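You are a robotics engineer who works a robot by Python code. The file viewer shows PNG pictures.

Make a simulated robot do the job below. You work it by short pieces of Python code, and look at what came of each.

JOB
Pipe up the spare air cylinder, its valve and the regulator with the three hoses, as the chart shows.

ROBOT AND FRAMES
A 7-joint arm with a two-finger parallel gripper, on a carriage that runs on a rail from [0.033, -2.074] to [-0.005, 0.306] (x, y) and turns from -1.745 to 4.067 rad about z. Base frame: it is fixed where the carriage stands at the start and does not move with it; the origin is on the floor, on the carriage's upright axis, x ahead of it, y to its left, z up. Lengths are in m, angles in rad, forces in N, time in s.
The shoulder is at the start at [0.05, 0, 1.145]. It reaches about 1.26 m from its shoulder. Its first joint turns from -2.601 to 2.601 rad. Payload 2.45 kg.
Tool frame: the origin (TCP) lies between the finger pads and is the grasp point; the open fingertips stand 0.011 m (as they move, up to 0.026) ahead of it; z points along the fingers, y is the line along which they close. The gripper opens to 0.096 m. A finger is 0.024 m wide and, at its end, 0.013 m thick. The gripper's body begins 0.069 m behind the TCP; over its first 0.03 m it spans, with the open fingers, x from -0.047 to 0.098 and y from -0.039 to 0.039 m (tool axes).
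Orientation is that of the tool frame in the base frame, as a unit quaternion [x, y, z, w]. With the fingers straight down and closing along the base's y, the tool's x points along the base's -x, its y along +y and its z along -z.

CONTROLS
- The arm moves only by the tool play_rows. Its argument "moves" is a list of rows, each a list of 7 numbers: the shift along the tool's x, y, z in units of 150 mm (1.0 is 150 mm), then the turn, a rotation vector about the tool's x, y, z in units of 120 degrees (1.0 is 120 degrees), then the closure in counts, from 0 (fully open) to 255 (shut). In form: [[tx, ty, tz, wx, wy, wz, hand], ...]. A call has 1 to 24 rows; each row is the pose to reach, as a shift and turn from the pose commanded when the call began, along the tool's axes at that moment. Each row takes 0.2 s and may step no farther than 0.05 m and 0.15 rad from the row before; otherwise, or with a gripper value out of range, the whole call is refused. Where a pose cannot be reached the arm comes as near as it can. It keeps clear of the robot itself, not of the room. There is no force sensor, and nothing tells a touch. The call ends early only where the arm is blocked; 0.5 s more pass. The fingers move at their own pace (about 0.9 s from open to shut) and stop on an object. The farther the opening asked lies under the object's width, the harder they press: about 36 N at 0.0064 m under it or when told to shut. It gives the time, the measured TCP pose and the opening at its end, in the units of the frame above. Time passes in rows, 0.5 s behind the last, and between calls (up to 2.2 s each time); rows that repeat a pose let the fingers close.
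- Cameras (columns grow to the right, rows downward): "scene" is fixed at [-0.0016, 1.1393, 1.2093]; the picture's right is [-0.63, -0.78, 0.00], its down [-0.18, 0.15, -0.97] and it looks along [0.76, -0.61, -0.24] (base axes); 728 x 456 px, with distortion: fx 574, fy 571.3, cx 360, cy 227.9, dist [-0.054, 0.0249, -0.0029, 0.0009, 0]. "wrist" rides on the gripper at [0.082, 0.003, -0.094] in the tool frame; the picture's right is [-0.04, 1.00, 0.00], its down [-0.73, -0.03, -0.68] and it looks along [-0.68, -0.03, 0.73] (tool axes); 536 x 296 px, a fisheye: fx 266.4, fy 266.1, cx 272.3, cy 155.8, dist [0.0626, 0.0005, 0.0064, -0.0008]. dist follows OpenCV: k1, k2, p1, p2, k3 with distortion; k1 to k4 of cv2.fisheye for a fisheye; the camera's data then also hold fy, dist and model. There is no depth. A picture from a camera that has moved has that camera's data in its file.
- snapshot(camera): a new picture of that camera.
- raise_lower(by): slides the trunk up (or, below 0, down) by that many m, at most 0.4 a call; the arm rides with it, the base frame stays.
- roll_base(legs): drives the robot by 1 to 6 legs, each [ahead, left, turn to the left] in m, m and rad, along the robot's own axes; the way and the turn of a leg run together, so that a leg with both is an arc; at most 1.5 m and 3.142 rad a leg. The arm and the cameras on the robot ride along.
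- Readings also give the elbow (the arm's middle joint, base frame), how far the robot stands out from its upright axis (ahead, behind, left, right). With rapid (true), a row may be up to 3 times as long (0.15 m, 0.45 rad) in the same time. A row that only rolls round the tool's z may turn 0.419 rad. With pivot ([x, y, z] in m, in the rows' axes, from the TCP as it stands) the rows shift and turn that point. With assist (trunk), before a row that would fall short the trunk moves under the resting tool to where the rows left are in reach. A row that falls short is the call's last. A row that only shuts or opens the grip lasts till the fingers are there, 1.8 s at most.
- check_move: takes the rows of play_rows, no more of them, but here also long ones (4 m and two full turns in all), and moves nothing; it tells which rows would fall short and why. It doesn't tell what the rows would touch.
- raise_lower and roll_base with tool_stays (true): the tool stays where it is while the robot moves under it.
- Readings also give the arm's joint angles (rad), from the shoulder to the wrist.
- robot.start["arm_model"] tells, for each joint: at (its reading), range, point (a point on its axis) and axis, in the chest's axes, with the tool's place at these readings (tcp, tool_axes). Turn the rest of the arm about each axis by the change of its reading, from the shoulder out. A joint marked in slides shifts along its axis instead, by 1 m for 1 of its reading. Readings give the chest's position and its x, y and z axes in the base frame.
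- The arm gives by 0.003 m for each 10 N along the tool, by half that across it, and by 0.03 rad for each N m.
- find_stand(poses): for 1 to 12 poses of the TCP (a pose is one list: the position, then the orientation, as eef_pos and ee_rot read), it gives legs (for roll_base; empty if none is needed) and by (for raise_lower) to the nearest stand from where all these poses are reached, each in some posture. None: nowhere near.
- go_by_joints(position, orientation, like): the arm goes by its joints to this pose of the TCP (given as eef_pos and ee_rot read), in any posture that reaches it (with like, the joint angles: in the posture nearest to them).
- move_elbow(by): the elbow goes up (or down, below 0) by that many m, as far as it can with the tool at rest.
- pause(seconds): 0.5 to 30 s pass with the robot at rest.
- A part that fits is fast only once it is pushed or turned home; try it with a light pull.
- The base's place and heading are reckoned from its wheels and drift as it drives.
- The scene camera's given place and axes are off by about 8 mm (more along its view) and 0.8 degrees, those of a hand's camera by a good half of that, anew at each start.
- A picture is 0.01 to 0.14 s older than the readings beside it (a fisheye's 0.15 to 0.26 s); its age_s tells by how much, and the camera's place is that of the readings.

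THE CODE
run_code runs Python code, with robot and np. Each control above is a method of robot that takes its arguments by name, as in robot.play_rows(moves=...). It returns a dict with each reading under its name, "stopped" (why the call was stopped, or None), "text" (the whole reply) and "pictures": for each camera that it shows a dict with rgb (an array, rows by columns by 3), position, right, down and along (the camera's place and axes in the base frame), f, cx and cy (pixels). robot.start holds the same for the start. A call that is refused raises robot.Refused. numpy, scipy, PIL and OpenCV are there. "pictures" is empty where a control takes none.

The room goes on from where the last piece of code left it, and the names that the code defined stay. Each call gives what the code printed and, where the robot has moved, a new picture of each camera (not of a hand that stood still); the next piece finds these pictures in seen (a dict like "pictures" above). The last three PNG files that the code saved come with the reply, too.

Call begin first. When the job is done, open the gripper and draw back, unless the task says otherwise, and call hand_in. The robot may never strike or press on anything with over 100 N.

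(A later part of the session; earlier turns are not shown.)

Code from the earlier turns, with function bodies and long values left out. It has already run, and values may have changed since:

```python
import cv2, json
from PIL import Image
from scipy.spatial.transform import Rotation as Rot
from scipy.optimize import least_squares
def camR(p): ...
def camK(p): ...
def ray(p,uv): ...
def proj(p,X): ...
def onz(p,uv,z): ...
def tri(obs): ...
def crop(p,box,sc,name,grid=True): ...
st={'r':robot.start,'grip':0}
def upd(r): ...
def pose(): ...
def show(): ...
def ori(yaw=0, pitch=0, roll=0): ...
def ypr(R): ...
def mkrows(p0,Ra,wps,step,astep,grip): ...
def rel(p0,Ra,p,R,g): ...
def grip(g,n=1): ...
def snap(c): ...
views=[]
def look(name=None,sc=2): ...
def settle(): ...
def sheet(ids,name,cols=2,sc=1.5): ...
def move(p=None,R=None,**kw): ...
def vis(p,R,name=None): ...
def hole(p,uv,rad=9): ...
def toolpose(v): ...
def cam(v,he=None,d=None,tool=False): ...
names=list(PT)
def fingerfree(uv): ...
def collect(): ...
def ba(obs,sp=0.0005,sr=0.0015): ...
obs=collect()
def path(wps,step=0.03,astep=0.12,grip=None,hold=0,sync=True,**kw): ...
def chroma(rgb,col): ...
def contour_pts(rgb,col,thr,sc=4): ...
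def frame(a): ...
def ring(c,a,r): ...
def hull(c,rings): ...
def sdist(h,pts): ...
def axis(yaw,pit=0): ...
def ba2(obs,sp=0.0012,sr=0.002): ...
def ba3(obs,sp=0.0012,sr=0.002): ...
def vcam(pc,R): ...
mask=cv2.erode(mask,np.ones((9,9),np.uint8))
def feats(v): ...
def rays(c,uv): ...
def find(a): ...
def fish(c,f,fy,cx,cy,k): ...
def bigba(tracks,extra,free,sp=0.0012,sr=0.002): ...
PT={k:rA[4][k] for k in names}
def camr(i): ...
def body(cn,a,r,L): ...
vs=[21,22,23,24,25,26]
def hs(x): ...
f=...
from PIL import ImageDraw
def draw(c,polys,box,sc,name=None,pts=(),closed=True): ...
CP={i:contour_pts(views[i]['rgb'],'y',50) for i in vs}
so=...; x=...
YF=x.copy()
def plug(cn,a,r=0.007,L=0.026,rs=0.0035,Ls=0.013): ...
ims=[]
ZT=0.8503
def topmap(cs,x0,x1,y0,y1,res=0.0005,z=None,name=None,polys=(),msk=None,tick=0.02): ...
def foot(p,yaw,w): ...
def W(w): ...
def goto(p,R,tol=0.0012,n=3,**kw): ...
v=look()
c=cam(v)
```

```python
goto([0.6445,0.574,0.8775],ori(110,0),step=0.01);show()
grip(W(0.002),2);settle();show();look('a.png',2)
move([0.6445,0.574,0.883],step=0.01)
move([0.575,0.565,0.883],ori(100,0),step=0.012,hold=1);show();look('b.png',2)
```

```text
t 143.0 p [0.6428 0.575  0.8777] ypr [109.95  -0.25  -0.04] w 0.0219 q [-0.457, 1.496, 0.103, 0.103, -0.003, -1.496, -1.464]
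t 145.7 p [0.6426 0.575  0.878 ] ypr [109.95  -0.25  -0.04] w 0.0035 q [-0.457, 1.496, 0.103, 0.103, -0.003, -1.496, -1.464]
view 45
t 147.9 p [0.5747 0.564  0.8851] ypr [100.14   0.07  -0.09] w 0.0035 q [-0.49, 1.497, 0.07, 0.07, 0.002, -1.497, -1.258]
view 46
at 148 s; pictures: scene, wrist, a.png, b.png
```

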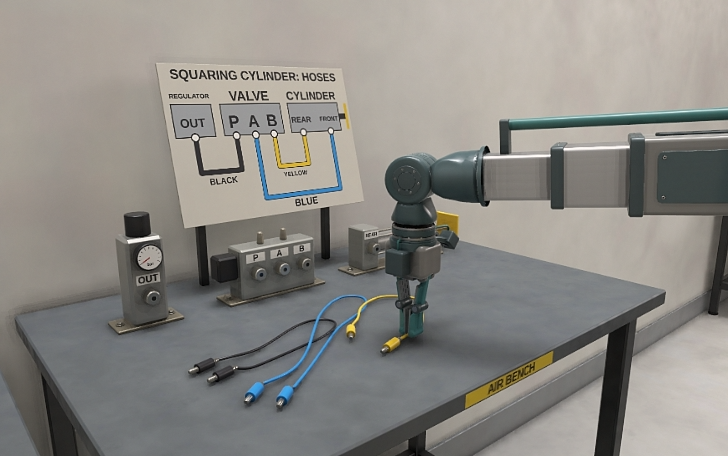

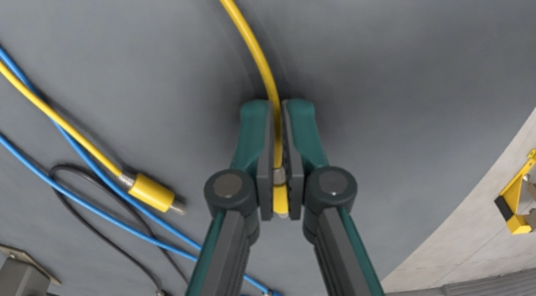

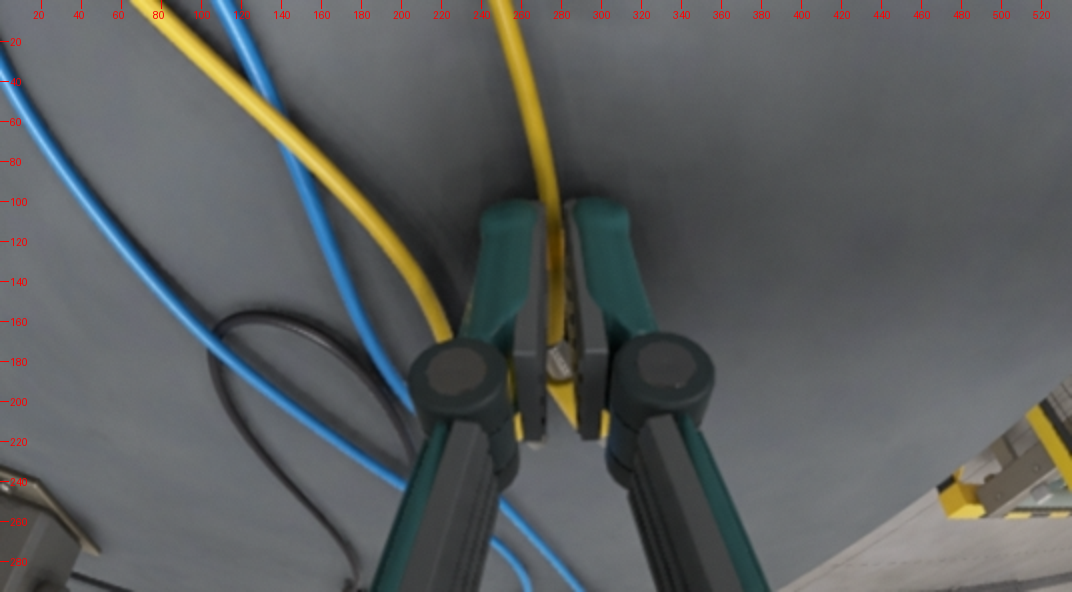

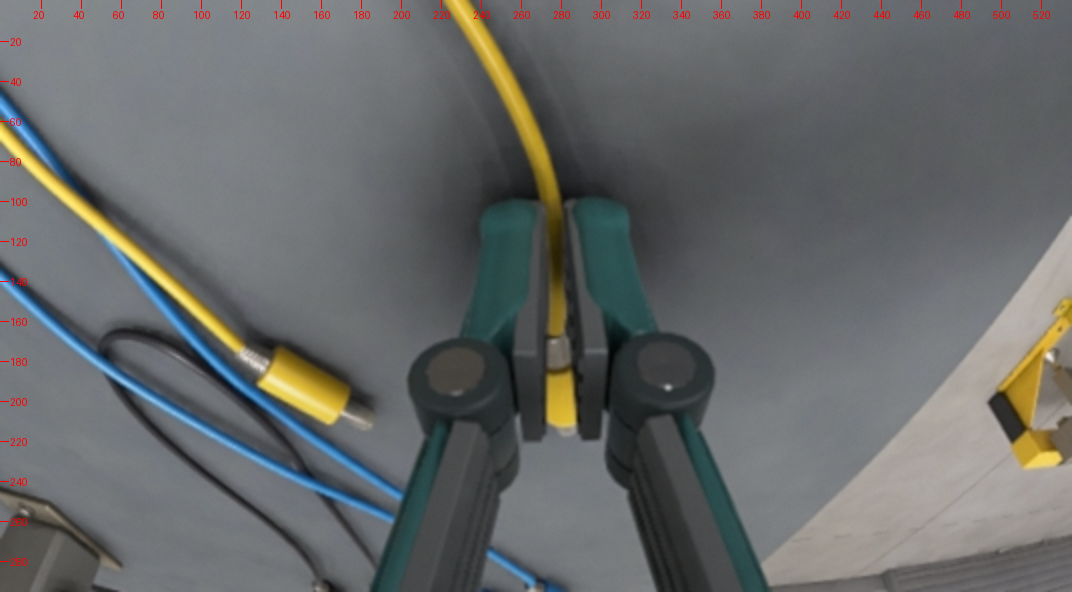

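```python
move([0.575,0.565,0.879],step=0.01);grip(W(0.03),2)
move([0.575,0.565,0.92],step=0.02)
grip(W(0.06))
goto([0.645,0.62,0.905],ori(138,0));settle();v=look('a.png',2)
RP,LP=0.0068,0.0255
def fitplug(c,col,cn,yaw,z=None,thr=None,gates=(8,5,3,2,1.5),pit=0.,free=(0,1,3),cp=None):
    thr={'y':50,'b':55,'k':30}[col] if thr is None else thr
    cp=contour_pts(c['rgb'],col,thr) if cp is None else cp
    x=np.r_[cn[0],cn[1],ZT+0.007 if z is None else z,np.radians(yaw),pit];free=list(free)
    def H(q):
        y=x.copy();y[free]=q;return hull(c,body(y[:3],axis(y[3],y[4]),RP,LP))
    for g in gates:
        s=cp[np.abs(sdist(H(x[free]),cp))<g]
        so=least_squares(lambda q:sdist(H(q),s),x[free],loss='soft_l1',f_scale=0.4,x_scale=0.001);x[free]=so.x
    print('fit',x[:3],np.degrees(x[3:]),'n',len(s),'rms',np.std(so.fun).round(2));return x
def showplug(c,x,name,extra=(),sc=6,hw=70):
    uv=proj(c,x[:3])[0].astype(int);box=(max(0,uv[0]-hw),max(0,uv[1]-hw),min(536,uv[0]+hw),min(296,uv[1]+hw))
    return draw(c,[(lambda h:h.points[h.vertices])(hull(c,b)) for b in plug(x[:3],axis(x[3],x[4]),RP,LP)]+list(extra),box,sc,name)
c=cam(v);X=fitplug(c,'y',(0.6427,0.6251),138)
showplug(c,X,'b.png',[proj(c,np.array(Q)+[0,0,ZT+0.003]) for Q in foot(X[:3]-0.004*axis(X[3]),np.degrees(X[3]),0.020)])
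```

```text
view 47
fit [0.6434 0.6283 0.8573] [141.2227   0.    ] n 78 rms 0.25
at 154 s; pictures: scene, wrist, a.png, b.png
```

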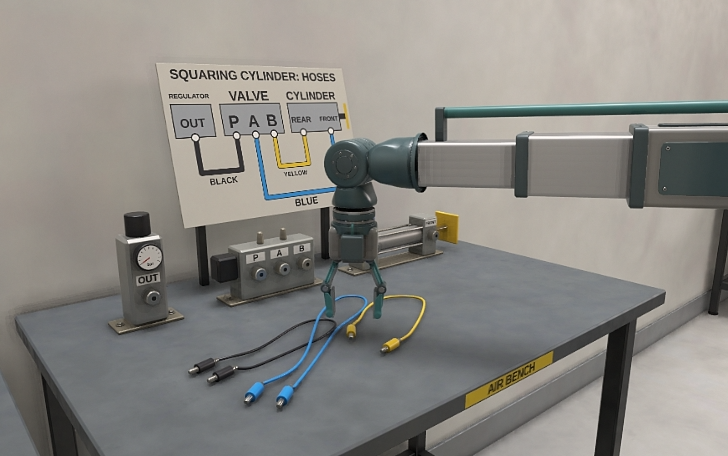

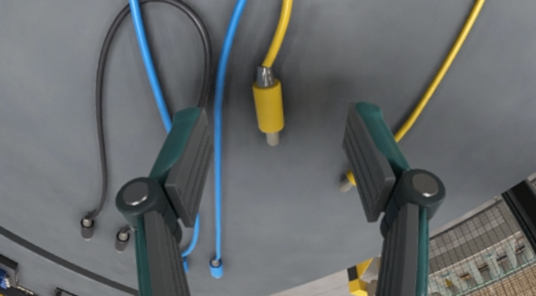

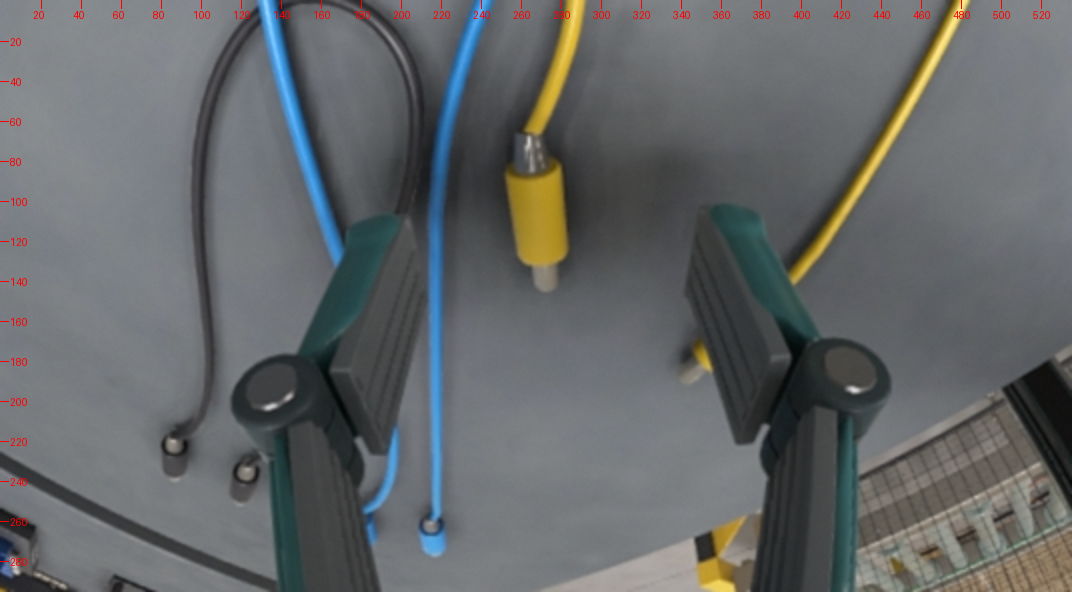

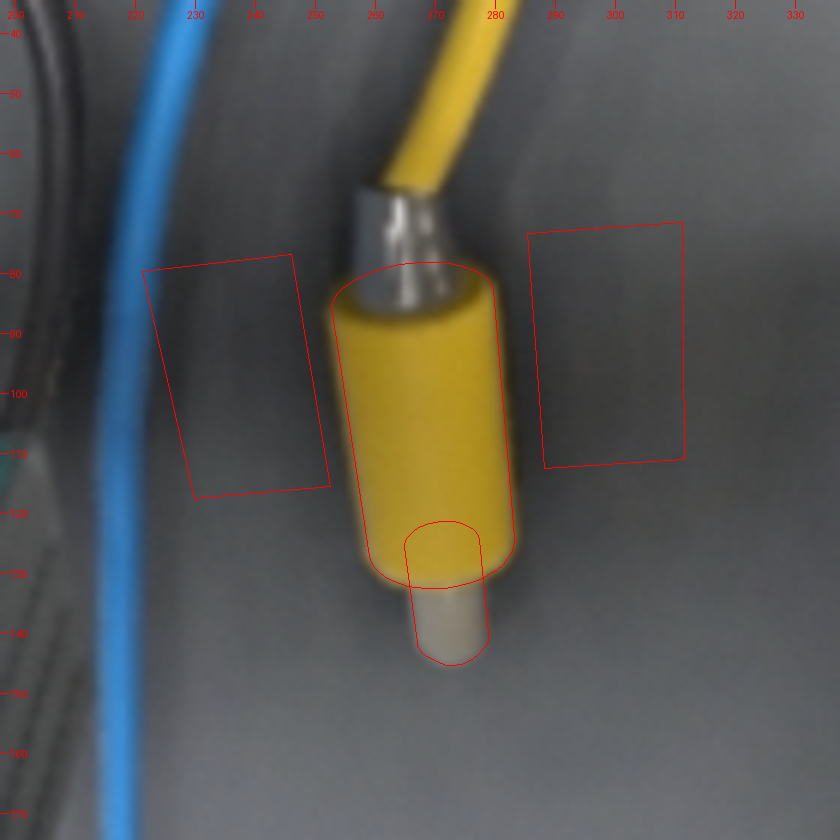

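```python
def graspose(X,pit=0,back=0.0035,clear=0.0012):
    R=ori(np.degrees(X[3]),pit);a=axis(X[3]);th=np.radians(pit)
    # fingertip edge centre
    tip=np.r_[(X[:3]-a*back)[:2],ZT+clear+0.011*abs(np.sin(th))]
    return tip-R.apply([0,0,0.026]),R
grip(W(0.020),2)
p,R=graspose(X);goto(p+[0,0,0.017],R);settle();v=look();c=cam(v);X=fitplug(c,'y',X[:2],np.degrees(X[3]),gates=(4,2,1.5));show()
showplug(c,X,'a.png')
p,R=graspose(X);goto(p,R,step=0.008);settle();v=look();c=cam(v);show();X=fitplug(c,'y',X[:2],np.degrees(X[3]),gates=(4,2,1.5));showplug(c,X,'b.png')
print(pose()[1].inv().apply(X[:3]-pose()[0]))
```

```text
view 48
fit [0.6448 0.6266 0.8573] [141.4183   0.    ] n 78 rms 0.27
t 157.3 p [0.646  0.626  0.8948] ypr [141.35   0.1    0.4 ] w 0.0195 q [-0.522, 1.522, 0.117, 0.117, 0.0, -1.527, -1.948]
view 49
t 161.2 p [0.6473 0.6238 0.8772] ypr [141.36   0.15  -0.43] w 0.0195 q [-0.517, 1.497, 0.117, 0.117, 0.005, -1.494, -1.951]
fit [0.6447 0.6263 0.8573] [142.6466   0.    ] n 59 rms 0.63
[-0.0036 -0.0002  0.0199]
at 161 s; pictures: scene, wrist, a.png, b.png
```

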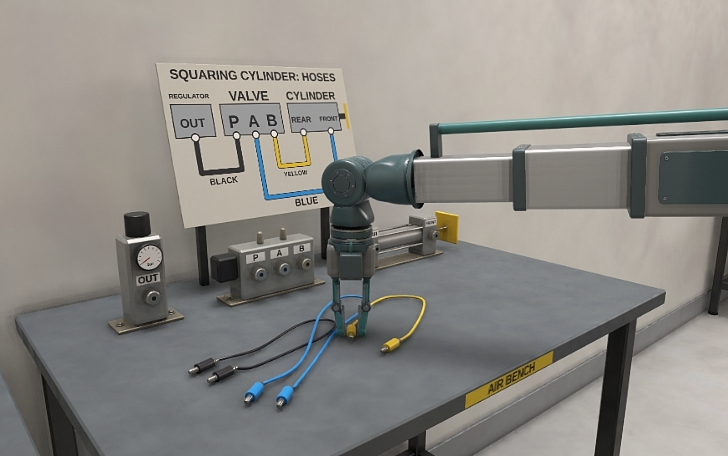

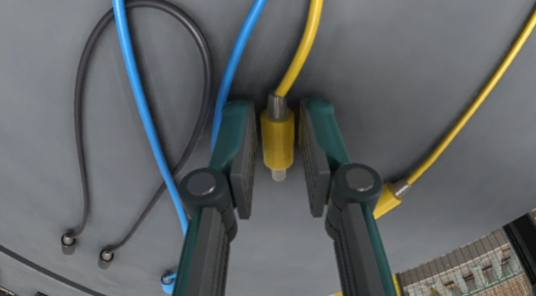

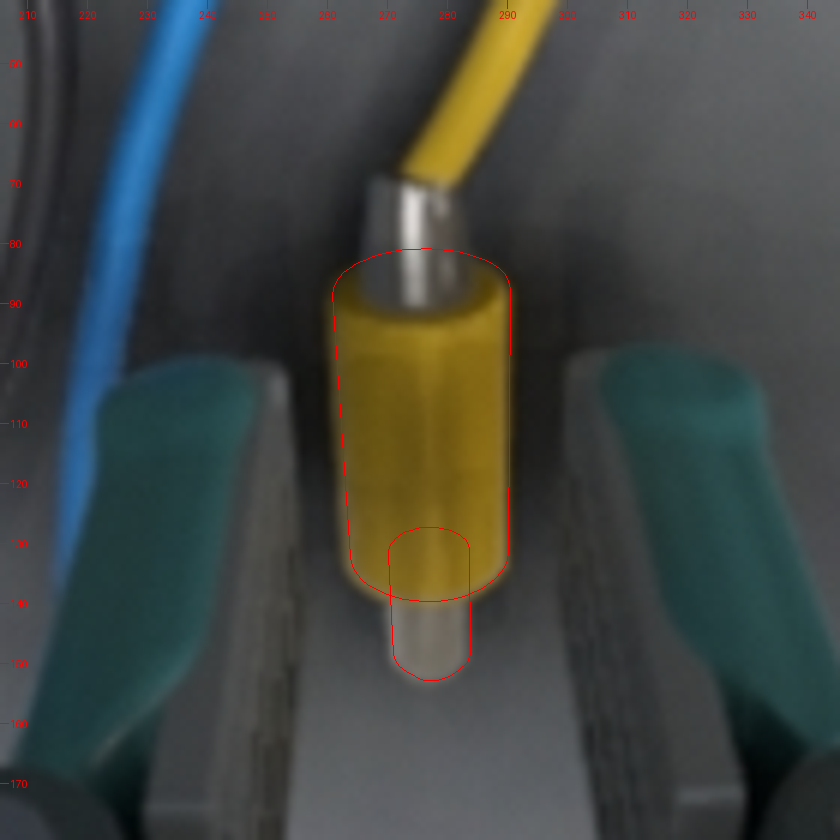

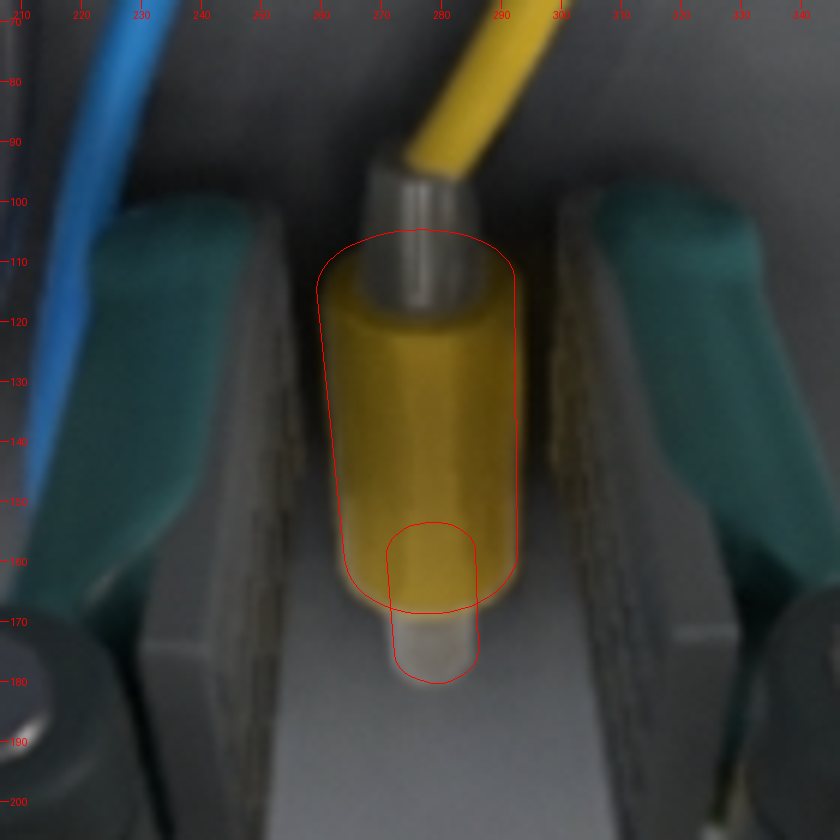

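```python
G0=pose()[1].inv().apply(X[:3]-pose()[0])
grip(W(0.006),1);settle();show();v=look()
Tpl=lambda v:cam(v,tool=True)
def showheld(v,cn,a,name=None,pts=(),extra=(),box=(230,90,330,230),sc=7):
    c=Tpl(v);return draw(c,[(lambda h:h.points[h.vertices])(hull(c,b)) for b in plug(cn,a,RP,LP)]+list(extra),box,sc,name,pts)
A=showheld(v,np.array([-0.0036,0,0.0199]),np.array([-1.,0,0]))
move(pose()[0]+[0,0,0.05],step=0.012,hold=1);settle();show();v=look()
B=showheld(v,np.array([-0.0036,0,0.0199]),np.array([-1.,0,0]))
Image.fromarray(np.hstack([A,B])).save('a.png')
```

```text
t 162.5 p [0.6473 0.6238 0.8773] ypr [141.36   0.15  -0.43] w 0.0137 q [-0.517, 1.497, 0.117, 0.117, 0.005, -1.494, -1.951]
view 50
t 164.6 p [0.6487 0.6247 0.9272] ypr [141.35   0.18   0.18] w 0.0137 q [-0.517, 1.569, 0.117, 0.117, 0.002, -1.573, -1.95]
view 51
at 165 s; pictures: scene, wrist, a.png
```

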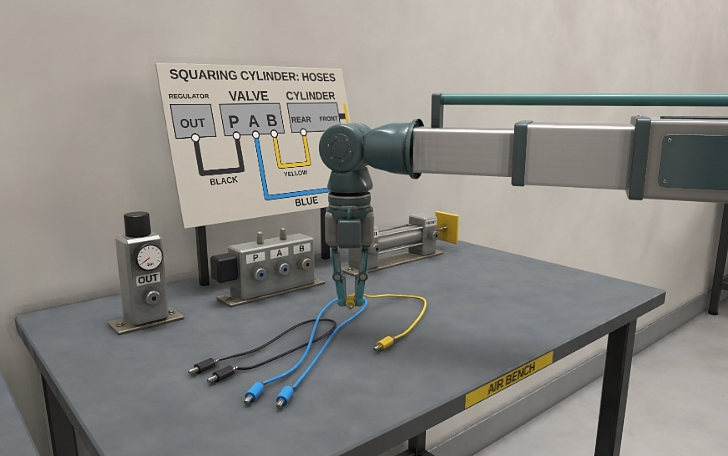

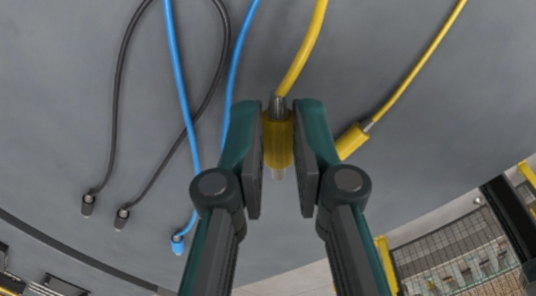

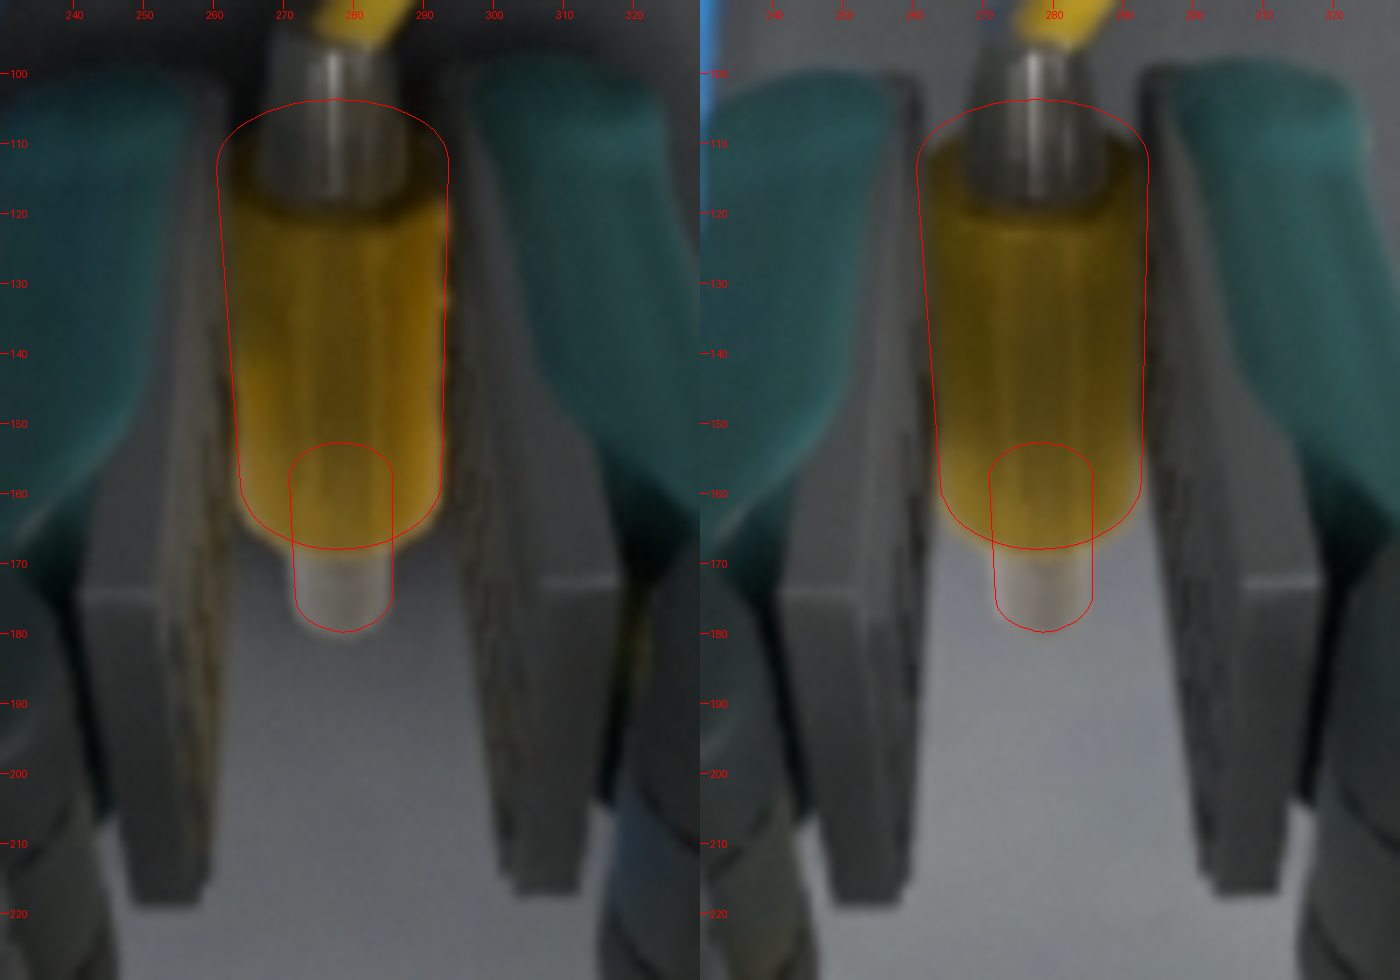

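```python
AD=axis(np.radians(1.0))
held={'c':np.array([-0.0039,0,0.0198]),'a':np.array([-1.,0,0]),'pit':0}
def tip_t(): return held['c']+held['a']*(LP/2+0.013)
def portpose(k,gap,off=(0,0,0)):
    R=ori(1.0,held['pit']);return PT[k]+np.array(off)-AD*gap-R.apply(tip_t()),R
p,R=portpose('REAR',0.025)
path([([0.70,0.53,0.95],ori(100)),([0.76,0.44,0.945],ori(45)),(p+[-0.015,0,0.005],R)],step=0.02,astep=0.1)
goto(p,R);settle();show();v=look('a.png',3)
```

```text
t 172.0 p [0.8043 0.3874 0.9239] ypr [ 0.92  0.11 -0.  ] w 0.0139 q [-0.14, 1.566, 0.154, 0.154, 0.0, -1.564, 0.122]
view 52
at 172 s; pictures: scene, wrist, a.png
```

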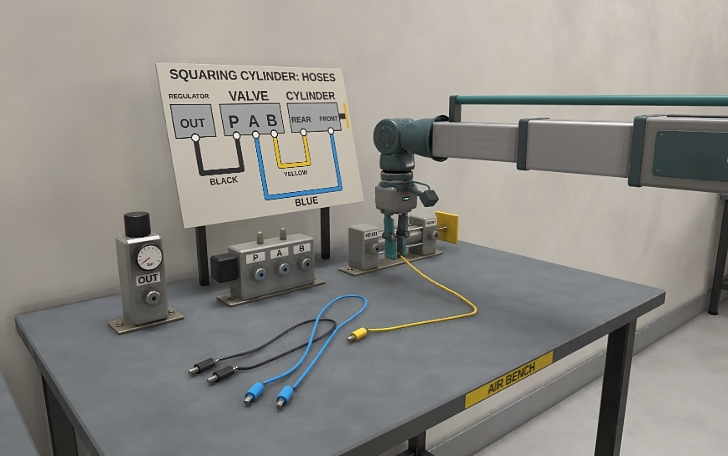

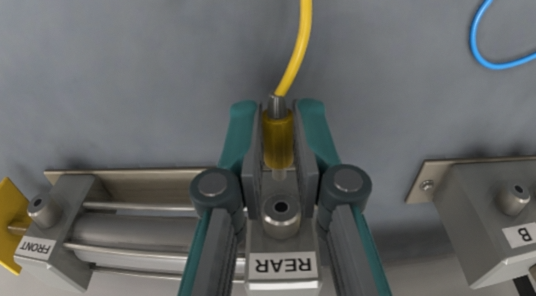

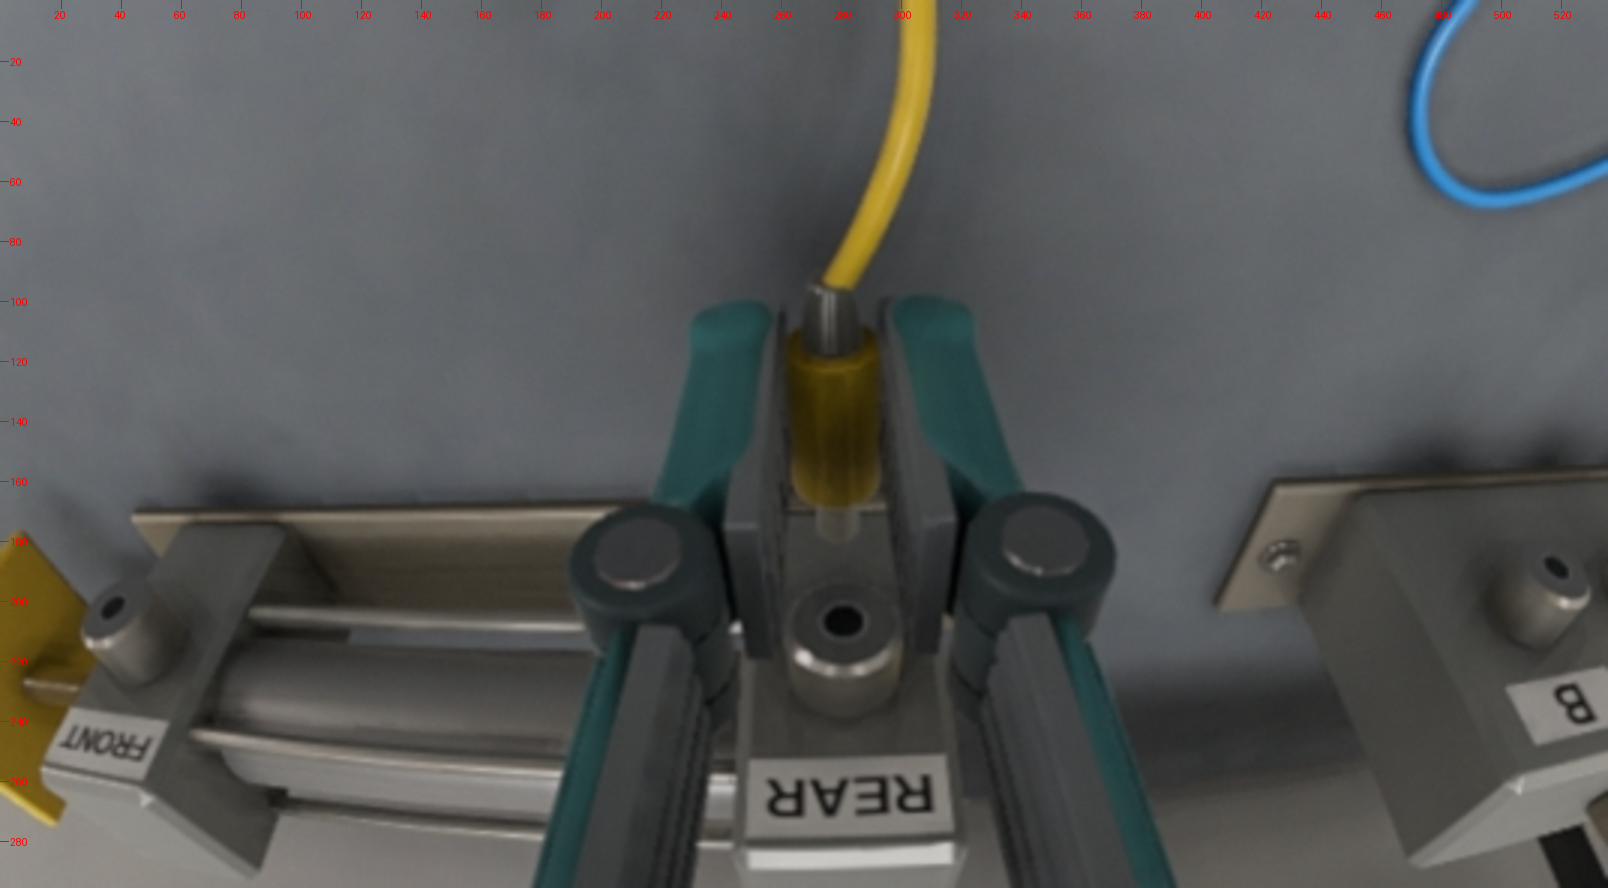

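```python
from scipy.ndimage import map_coordinates,gaussian_filter
def hole2(c,X,search=5,occ=None,rh=0.00365):
    g=cv2.cvtColor(c['rgb'],cv2.COLOR_RGB2GRAY).astype(float);u0=proj(c,X)[0]
    E=proj(c,ring(np.array(X),AD,rh))-u0;Nn=np.roll(E,-1,0)-np.roll(E,1,0);Nn=np.c_[Nn[:,1],-Nn[:,0]];Nn/=np.linalg.norm(Nn,axis=1,keepdims=True);Nn*=np.sign((Nn*E).sum(1))[:,None]
    def sc(d):
        P=u0+d+E;ok=np.ones(len(P),bool) if occ is None else okm
        a=map_coordinates(g,(P+Nn*0.9)[:,::-1].T,order=3,mode='nearest',prefilter=False);b=map_coordinates(g,(P-Nn*0.9)[:,::-1].T,order=3,mode='nearest',prefilter=False)
        return np.tanh(np.log((a+5)/(b+5))*1.5)[ok].mean()
    if occ is not None: okm=np.min([sdist(h,u0+E) for h in occ],0)>2.0
    if occ is not None and okm.sum()<14: return u0,0
    gr=[(a,b) for a in np.arange(-search,search+.1,.5) for b in np.arange(-search,search+.1,.5)];d=np.array(max(gr,key=lambda d:sc(np.array(d))))
    from scipy.optimize import minimize
    o=minimize(lambda d:-sc(d),d,method='Nelder-Mead',options=dict(xatol=.01,fatol=1e-5,initial_simplex=[d,d+[.4,0],d+[0,.4]]));return u0+o.x,-o.fun
plugged=set()
def locate(v,k,use=None,name=None,verbose=True):
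    c=cam(v);ct=Tpl(v);occ=[hull(ct,b) for b in plug(held['c'],held['a'],RP,LP)];ob=[]
    for n in (use or names):
        if n in plugged: continue
        u=proj(c,PT[n])[0];d=PT[n]-c['position']
        if not(8<u[0]<528 and 8<u[1]<288) or d@AD/np.linalg.norm(d)<0.4: continue
        if n!=k and 182<u[0]<378: continue
        h,q=hole2(c,PT[n],occ=occ if n==k else None)
        if q>0.25: ob.append((n,h,q))
    def f(d):
        cc=cam(v,None,d);return np.r_[np.ravel([(proj(cc,PT[n])[0]-h)/(0.15 if n==k else 0.45) for n,h,q in ob]),d[:3]/0.0008,d[3:]/0.002]
    so=least_squares(f,np.zeros(6),x_scale=0.001);d=so.x
    p,R=v['_tp'];p=p+d[:3];R=Rot.from_rotvec(d[3:])*R;tip=p+R.apply(tip_t());e=tip-PT[k]
    e=np.array([e@AD,e@axis(np.radians(91)),e[2]]);aw=R.apply(held['a'])
    if verbose: print(k,'tip-port (along,left,up) mm',(e*1000).round(2),'axis yaw,pit',np.degrees([np.arctan2(aw[1],aw[0])-np.radians(1),np.arcsin(aw[2])]).round(2),'corr',(d*1000).round(1),[(n,round(q,2)) for n,h,q in ob],'res',np.abs(so.fun[:2*len(ob)]).max().round(1) if ob else None)
    if name is not None:
        cc=cam(v,None,d);im=showheld(v,held['c'],held['a'],name or None,extra=[proj(cc,ring(PT[k],AD,0.00365)),proj(cc,ring(PT[k],AD,0.011))],box=(240,95,320,235));v['_im']=im
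    return e
e=locate(v,'REAR',name='a.png')
```

```text
REAR tip-port (along,left,up) mm [-24.76  -0.76  -0.49] axis yaw,pit [0.   0.12] corr [-0.1 -0.2 -0.1  1.2  0.1  0.8] [('B', np.float64(0.72)), ('REAR', np.float64(0.89)), ('FRONT', np.float64(0.73))] res 0.7
at 172 s; pictures: a.png
```

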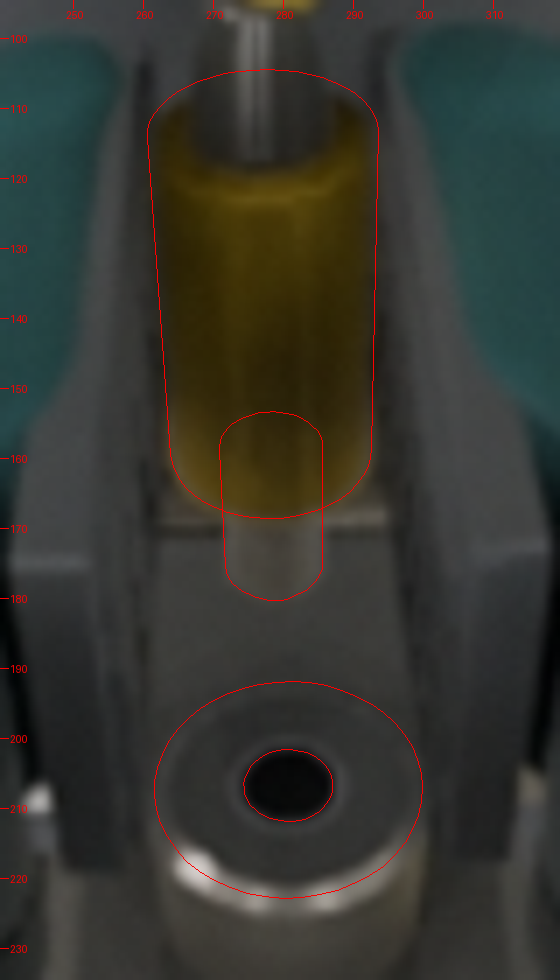

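```python
LF=axis(np.radians(91));UP=np.array([0,0,1.])
def nudge(d,n=None,hold=1,R=None):
    p,Ra=pose();dw=AD*d[0]+LF*d[1]+UP*d[2];n=n or max(1,int(np.ceil(np.linalg.norm(dw)/0.004)))
    rv=np.zeros(3) if R is None else (Ra.inv()*R).as_rotvec()
    rows=[rel(p,Ra,p+dw*i/n,Ra*Rot.from_rotvec(rv*i/n),st['grip']) for i in range(1,n+1)];rows+=[rows[-1]]*hold
    r=upd(robot.play_rows(moves=rows));st['c']=pose()
    if r.get('stopped'): print(r['text'])
    return r
def meas(k,name=None):
    settle();v=look();return locate(v,k,name=name)
for gap in (0.015,0.008,0.005):
    nudge([-gap-e[0],-e[1],-e[2]]);e=meas('REAR','a.png');show()
```

```text
view 53
REAR tip-port (along,left,up) mm [-15.55   0.95   0.69] axis yaw,pit [-0.02  0.13] corr [ 1.4 -0.3 -0.5  1.5 -0.   1. ] [('B', np.float64(0.7)), ('REAR', np.float64(0.88)), ('FRONT', np.float64(0.69))] res 1.0
t 173.5 p [0.8129 0.3891 0.9256] ypr [ 0.92  0.11 -0.  ] w 0.0135 q [-0.14, 1.567, 0.157, 0.157, 0.0, -1.566, 0.122]
view 54
REAR tip-port (along,left,up) mm [-8.   -1.18 -0.77] axis yaw,pit [-0.05  0.16] corr [ 0.3 -0.4 -0.6  0.9  0.1 -0. ] [('REAR', np.float64(0.88)), ('FRONT', np.float64(0.68))] res 0.4
t 174.9 p [0.8219 0.3868 0.924 ] ypr [ 0.92  0.11 -0.  ] w 0.0135 q [-0.136, 1.566, 0.161, 0.161, 0.0, -1.564, 0.119]
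view 55
REAR tip-port (along,left,up) mm [-4.79  0.61  0.57] axis yaw,pit [-0.08  0.12] corr [ 0.7 -0.  -0.5  1.4  0.   0. ] [('REAR', np.float64(0.89)), ('FRONT', np.float64(0.67))] res 0.6
t 176.0 p [0.824  0.3894 0.9248] ypr [ 0.92  0.11 -0.  ] w 0.0135 q [-0.138, 1.567, 0.162, 0.162, 0.0, -1.566, 0.12]
at 176 s; pictures: scene, wrist, a.png
```

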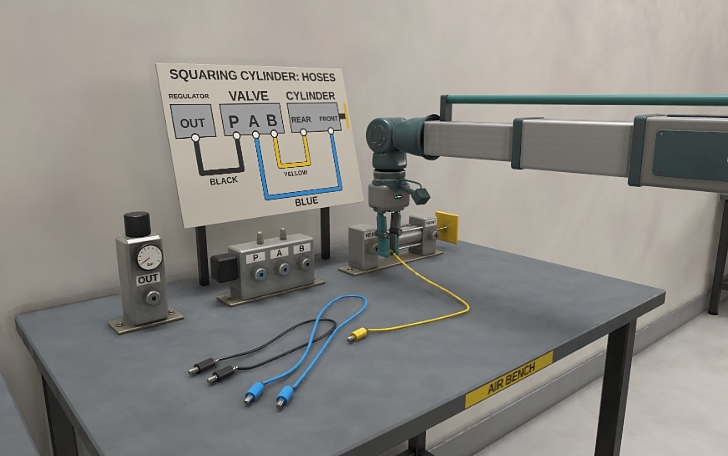

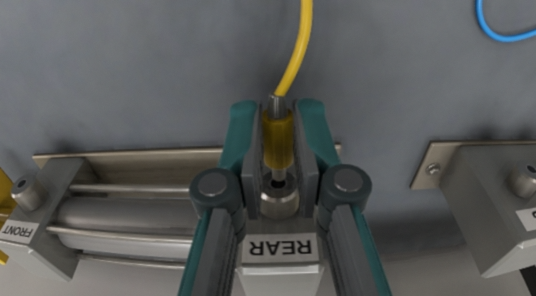

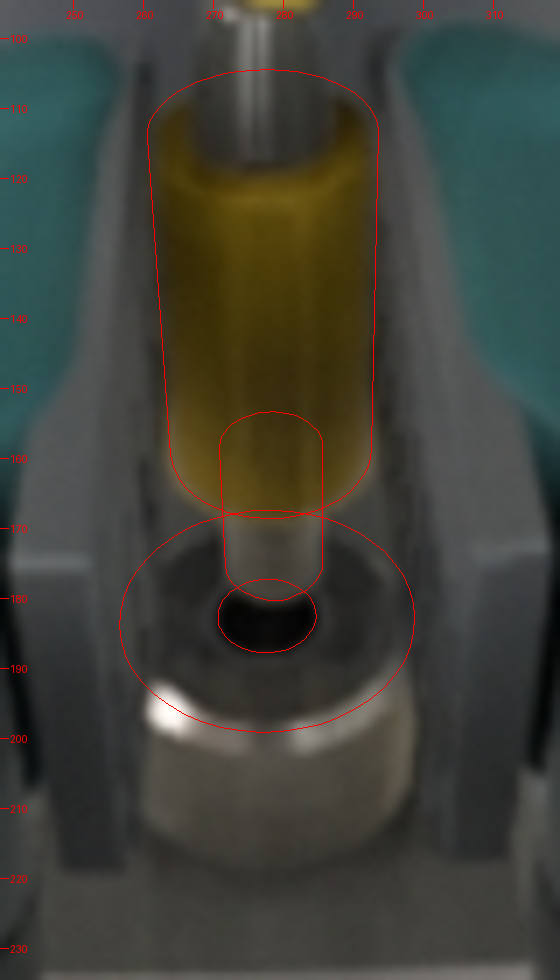

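```python
ims=[]
for gap in (0.002,-0.001,-0.004):
    nudge([-gap-e[0],-e[1]*0.5,-e[2]*0.5]);settle();v=look();e=locate(v,'REAR',name='');ims.append(np.array(v['_im']));show()
Image.fromarray(np.hstack(ims)).save('a.png')
```

```text
view 56
REAR tip-port (along,left,up) mm [-0.99  1.64  0.17] axis yaw,pit [-0.14  0.09] corr [-0.  -0.2 -0.2  0.6  0.1 -0.4] [('REAR', np.float64(0.89)), ('FRONT', np.float64(0.65))] res 0.3
t 177.2 p [0.8293 0.3898 0.9254] ypr [ 0.92  0.11 -0.  ] w 0.0135 q [-0.14, 1.567, 0.164, 0.164, 0.0, -1.566, 0.12]
view 57
REAR tip-port (along,left,up) mm [-0.16  0.66 -0.35] axis yaw,pit [-0.05  0.11] corr [ 0.9 -0.  -1.1  1.5  0.1  0.8] [('REAR', np.float64(0.8)), ('FRONT', np.float64(0.66))] res 0.9
t 178.4 p [0.8285 0.3877 0.9253] ypr [ 0.92  0.11 -0.  ] w 0.0135 q [-0.138, 1.566, 0.166, 0.166, 0.0, -1.564, 0.119]
view 58
REAR tip-port (along,left,up) mm [2.98 0.21 0.29] axis yaw,pit [ 0.04 -0.09] corr [ 0.7  0.9 -0.9  1.2  0.1  0.9] [('FRONT', np.float64(0.64))] res 0.7
t 179.7 p [0.8316 0.3869 0.9249] ypr [ 0.92 -0.11  0.  ] w 0.0135 q [-0.136, 1.567, 0.168, 0.168, 0.002, -1.569, 0.115]
at 180 s; pictures: scene, wrist, a.png
```

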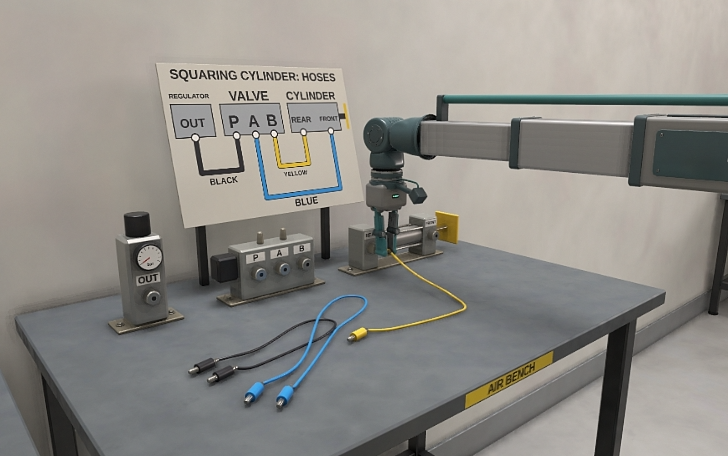

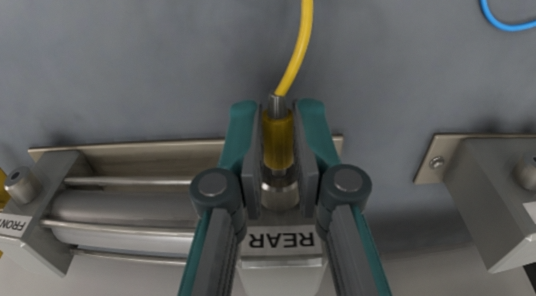

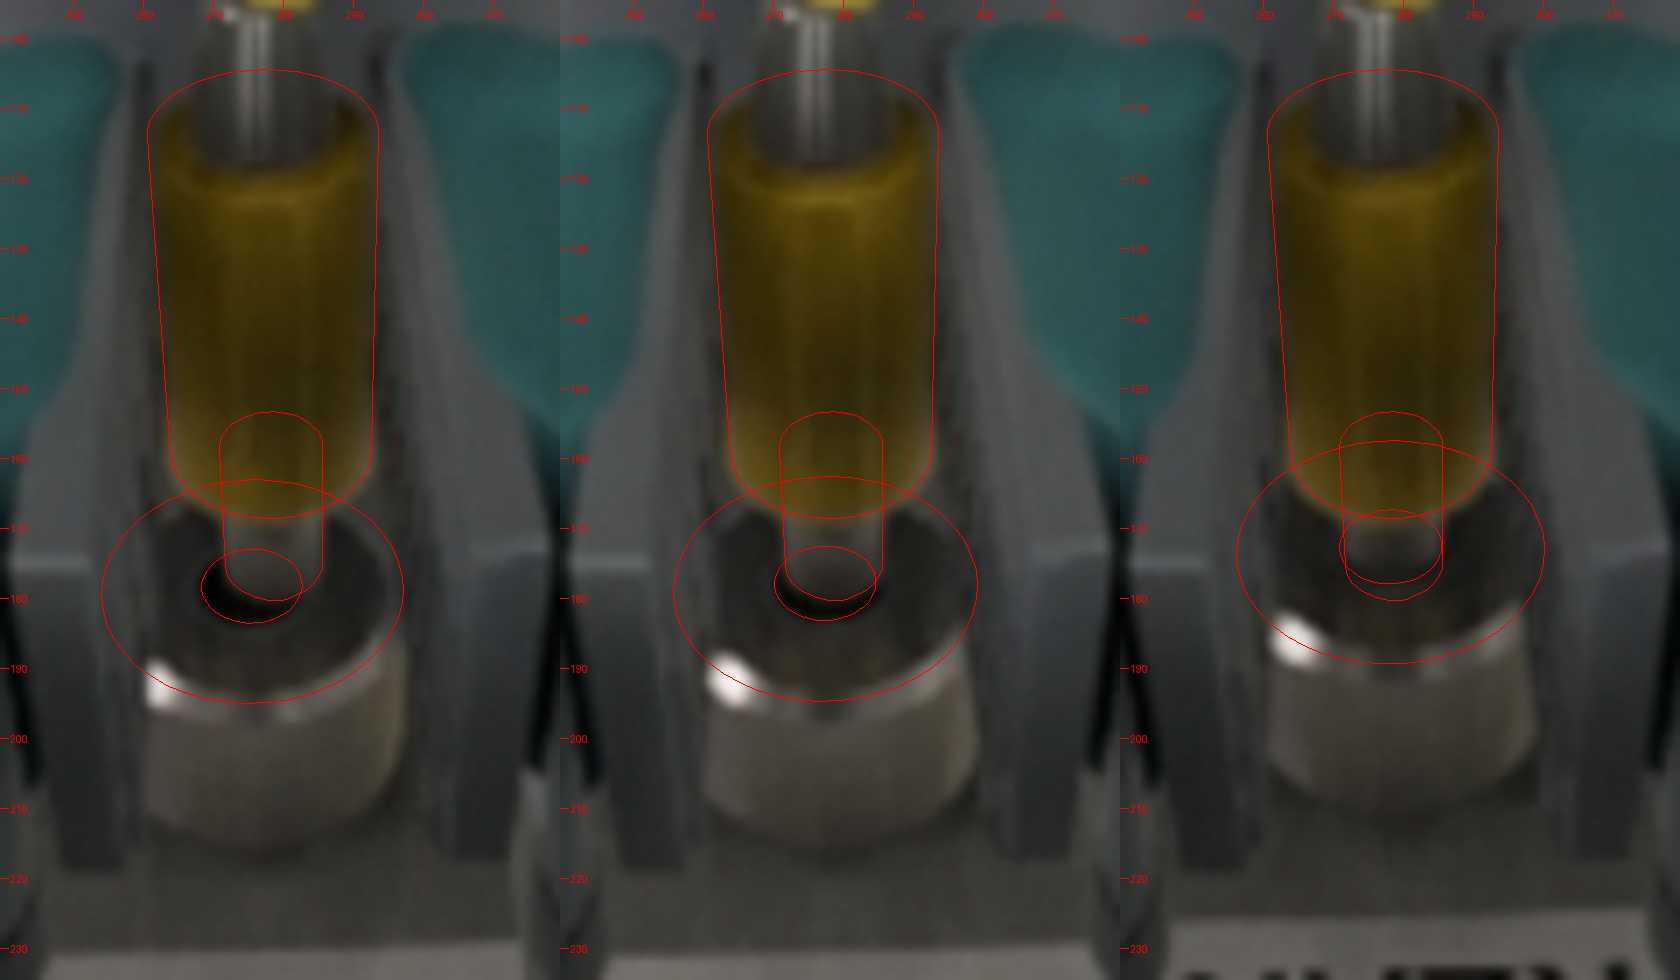

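```python
ims=[]
for i in range(3):
    nudge([0.0033,0,0],n=2);settle();v=look();e=locate(v,'REAR',name='');ims.append(np.array(v['_im']));show()
Image.fromarray(np.hstack(ims)).save('a.png')
```

```text
view 59
REAR tip-port (along,left,up) mm [5.28 0.53 0.44] axis yaw,pit [ 0.04 -0.04] corr [ 0.8  0.7 -0.5  0.7 -0.   1. ] [('FRONT', np.float64(0.63))] res 0.6
t 181.1 p [0.8341 0.3881 0.9251] ypr [ 0.92 -0.11  0.  ] w 0.0135 q [-0.134, 1.567, 0.169, 0.169, 0.0, -1.567, 0.115]
view 60
REAR tip-port (along,left,up) mm [6.65 0.76 0.63] axis yaw,pit [ 0.08 -0.32] corr [ 0.3  0.6 -0.7  0.9  0.1  0.5] [('FRONT', np.float64(0.61))] res 0.5
t 182.3 p [0.8363 0.3883 0.9261] ypr [ 1.03 -0.34  0.12] w 0.0135 q [-0.134, 1.566, 0.169, 0.169, 0.002, -1.573, 0.113]
view 61
REAR tip-port (along,left,up) mm [7.57 1.01 0.61] axis yaw,pit [ 0.09 -0.56] corr [ 0.3  0.4 -0.5  0.6  0.   0.5] [('FRONT', np.float64(0.61))] res 0.4
t 183.7 p [0.8373 0.3884 0.9264] ypr [ 1.03 -0.57  0.12] w 0.0135 q [-0.134, 1.566, 0.171, 0.171, 0.003, -1.576, 0.113]
at 184 s; pictures: scene, wrist, a.png
```

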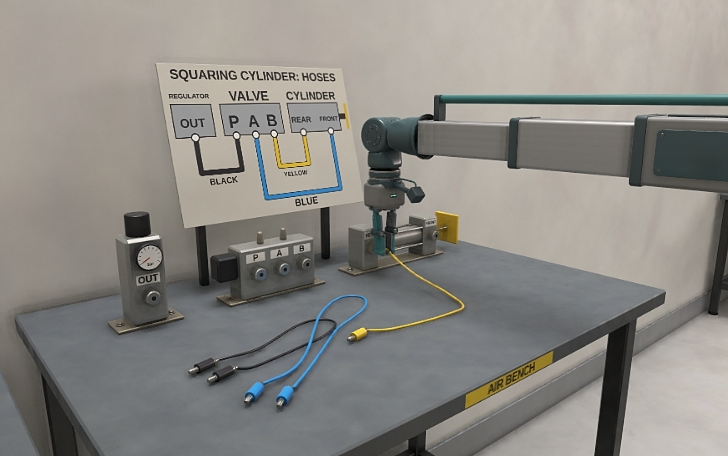

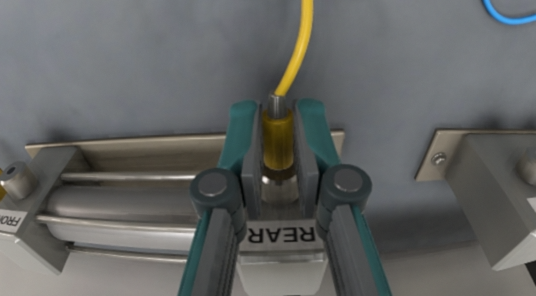

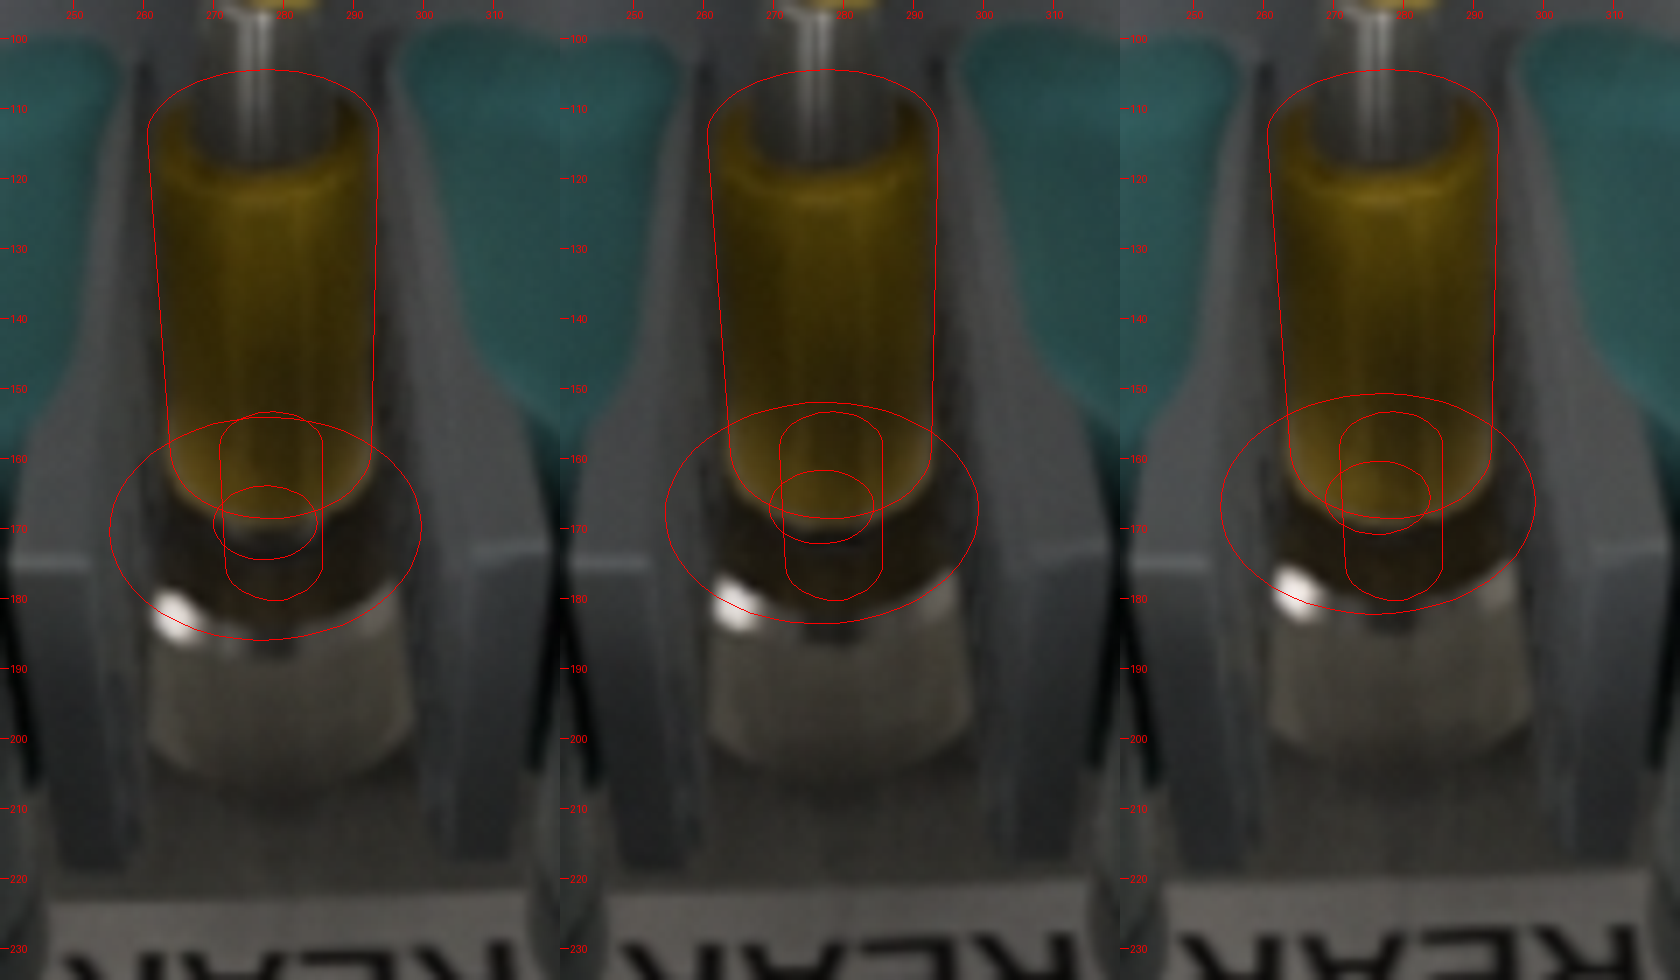

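```python
ims=[np.array(v['_im'])]
for i in range(1):
    nudge([0.0025,0,0],n=2);settle();v=look();e=locate(v,'REAR',name='');ims.append(np.array(v['_im']));show()
Image.fromarray(np.hstack(ims)).save('a.png')
print(st['r']['text'])
```

```text
view 62
REAR tip-port (along,left,up) mm [11.73 -0.25  0.17] axis yaw,pit [ 0.06 -0.42] corr [0. 0. 0. 0. 0. 0.] [] res None
t 185.1 p [0.8422 0.3887 0.9247] ypr [ 1.03 -0.34  0.12] w 0.0135 q [-0.134, 1.566, 0.173, 0.173, 0.002, -1.574, 0.113]
t: 185.1
eef_pos: [0.8422, 0.3887, 0.9247]
ee_rot: [-0.009, 1.0, 0.001, -0.003]
grip_width: 0.0135
joint angles: [-0.134, 1.566, 0.173, 0.173, 0.002, -1.574, 0.113]
elbow: [0.7458, 0.377, 1.1435]
trunk travel left (down, up): [-0.65, 0.06]
robot x, y, heading: [-0.0054, 0.2805, -0.003]
stands out: [0.894, 0.219, 0.325, 2.569]
chest position: [-0.005, 0.2827, 1.1448]
chest axes: [[1.0, -0.0016, 0.0008], [0.0016, 1.0, -0.0001], [-0.0008, 0.0001, 1.0]]
at 185 s; pictures: scene, wrist, a.png
```

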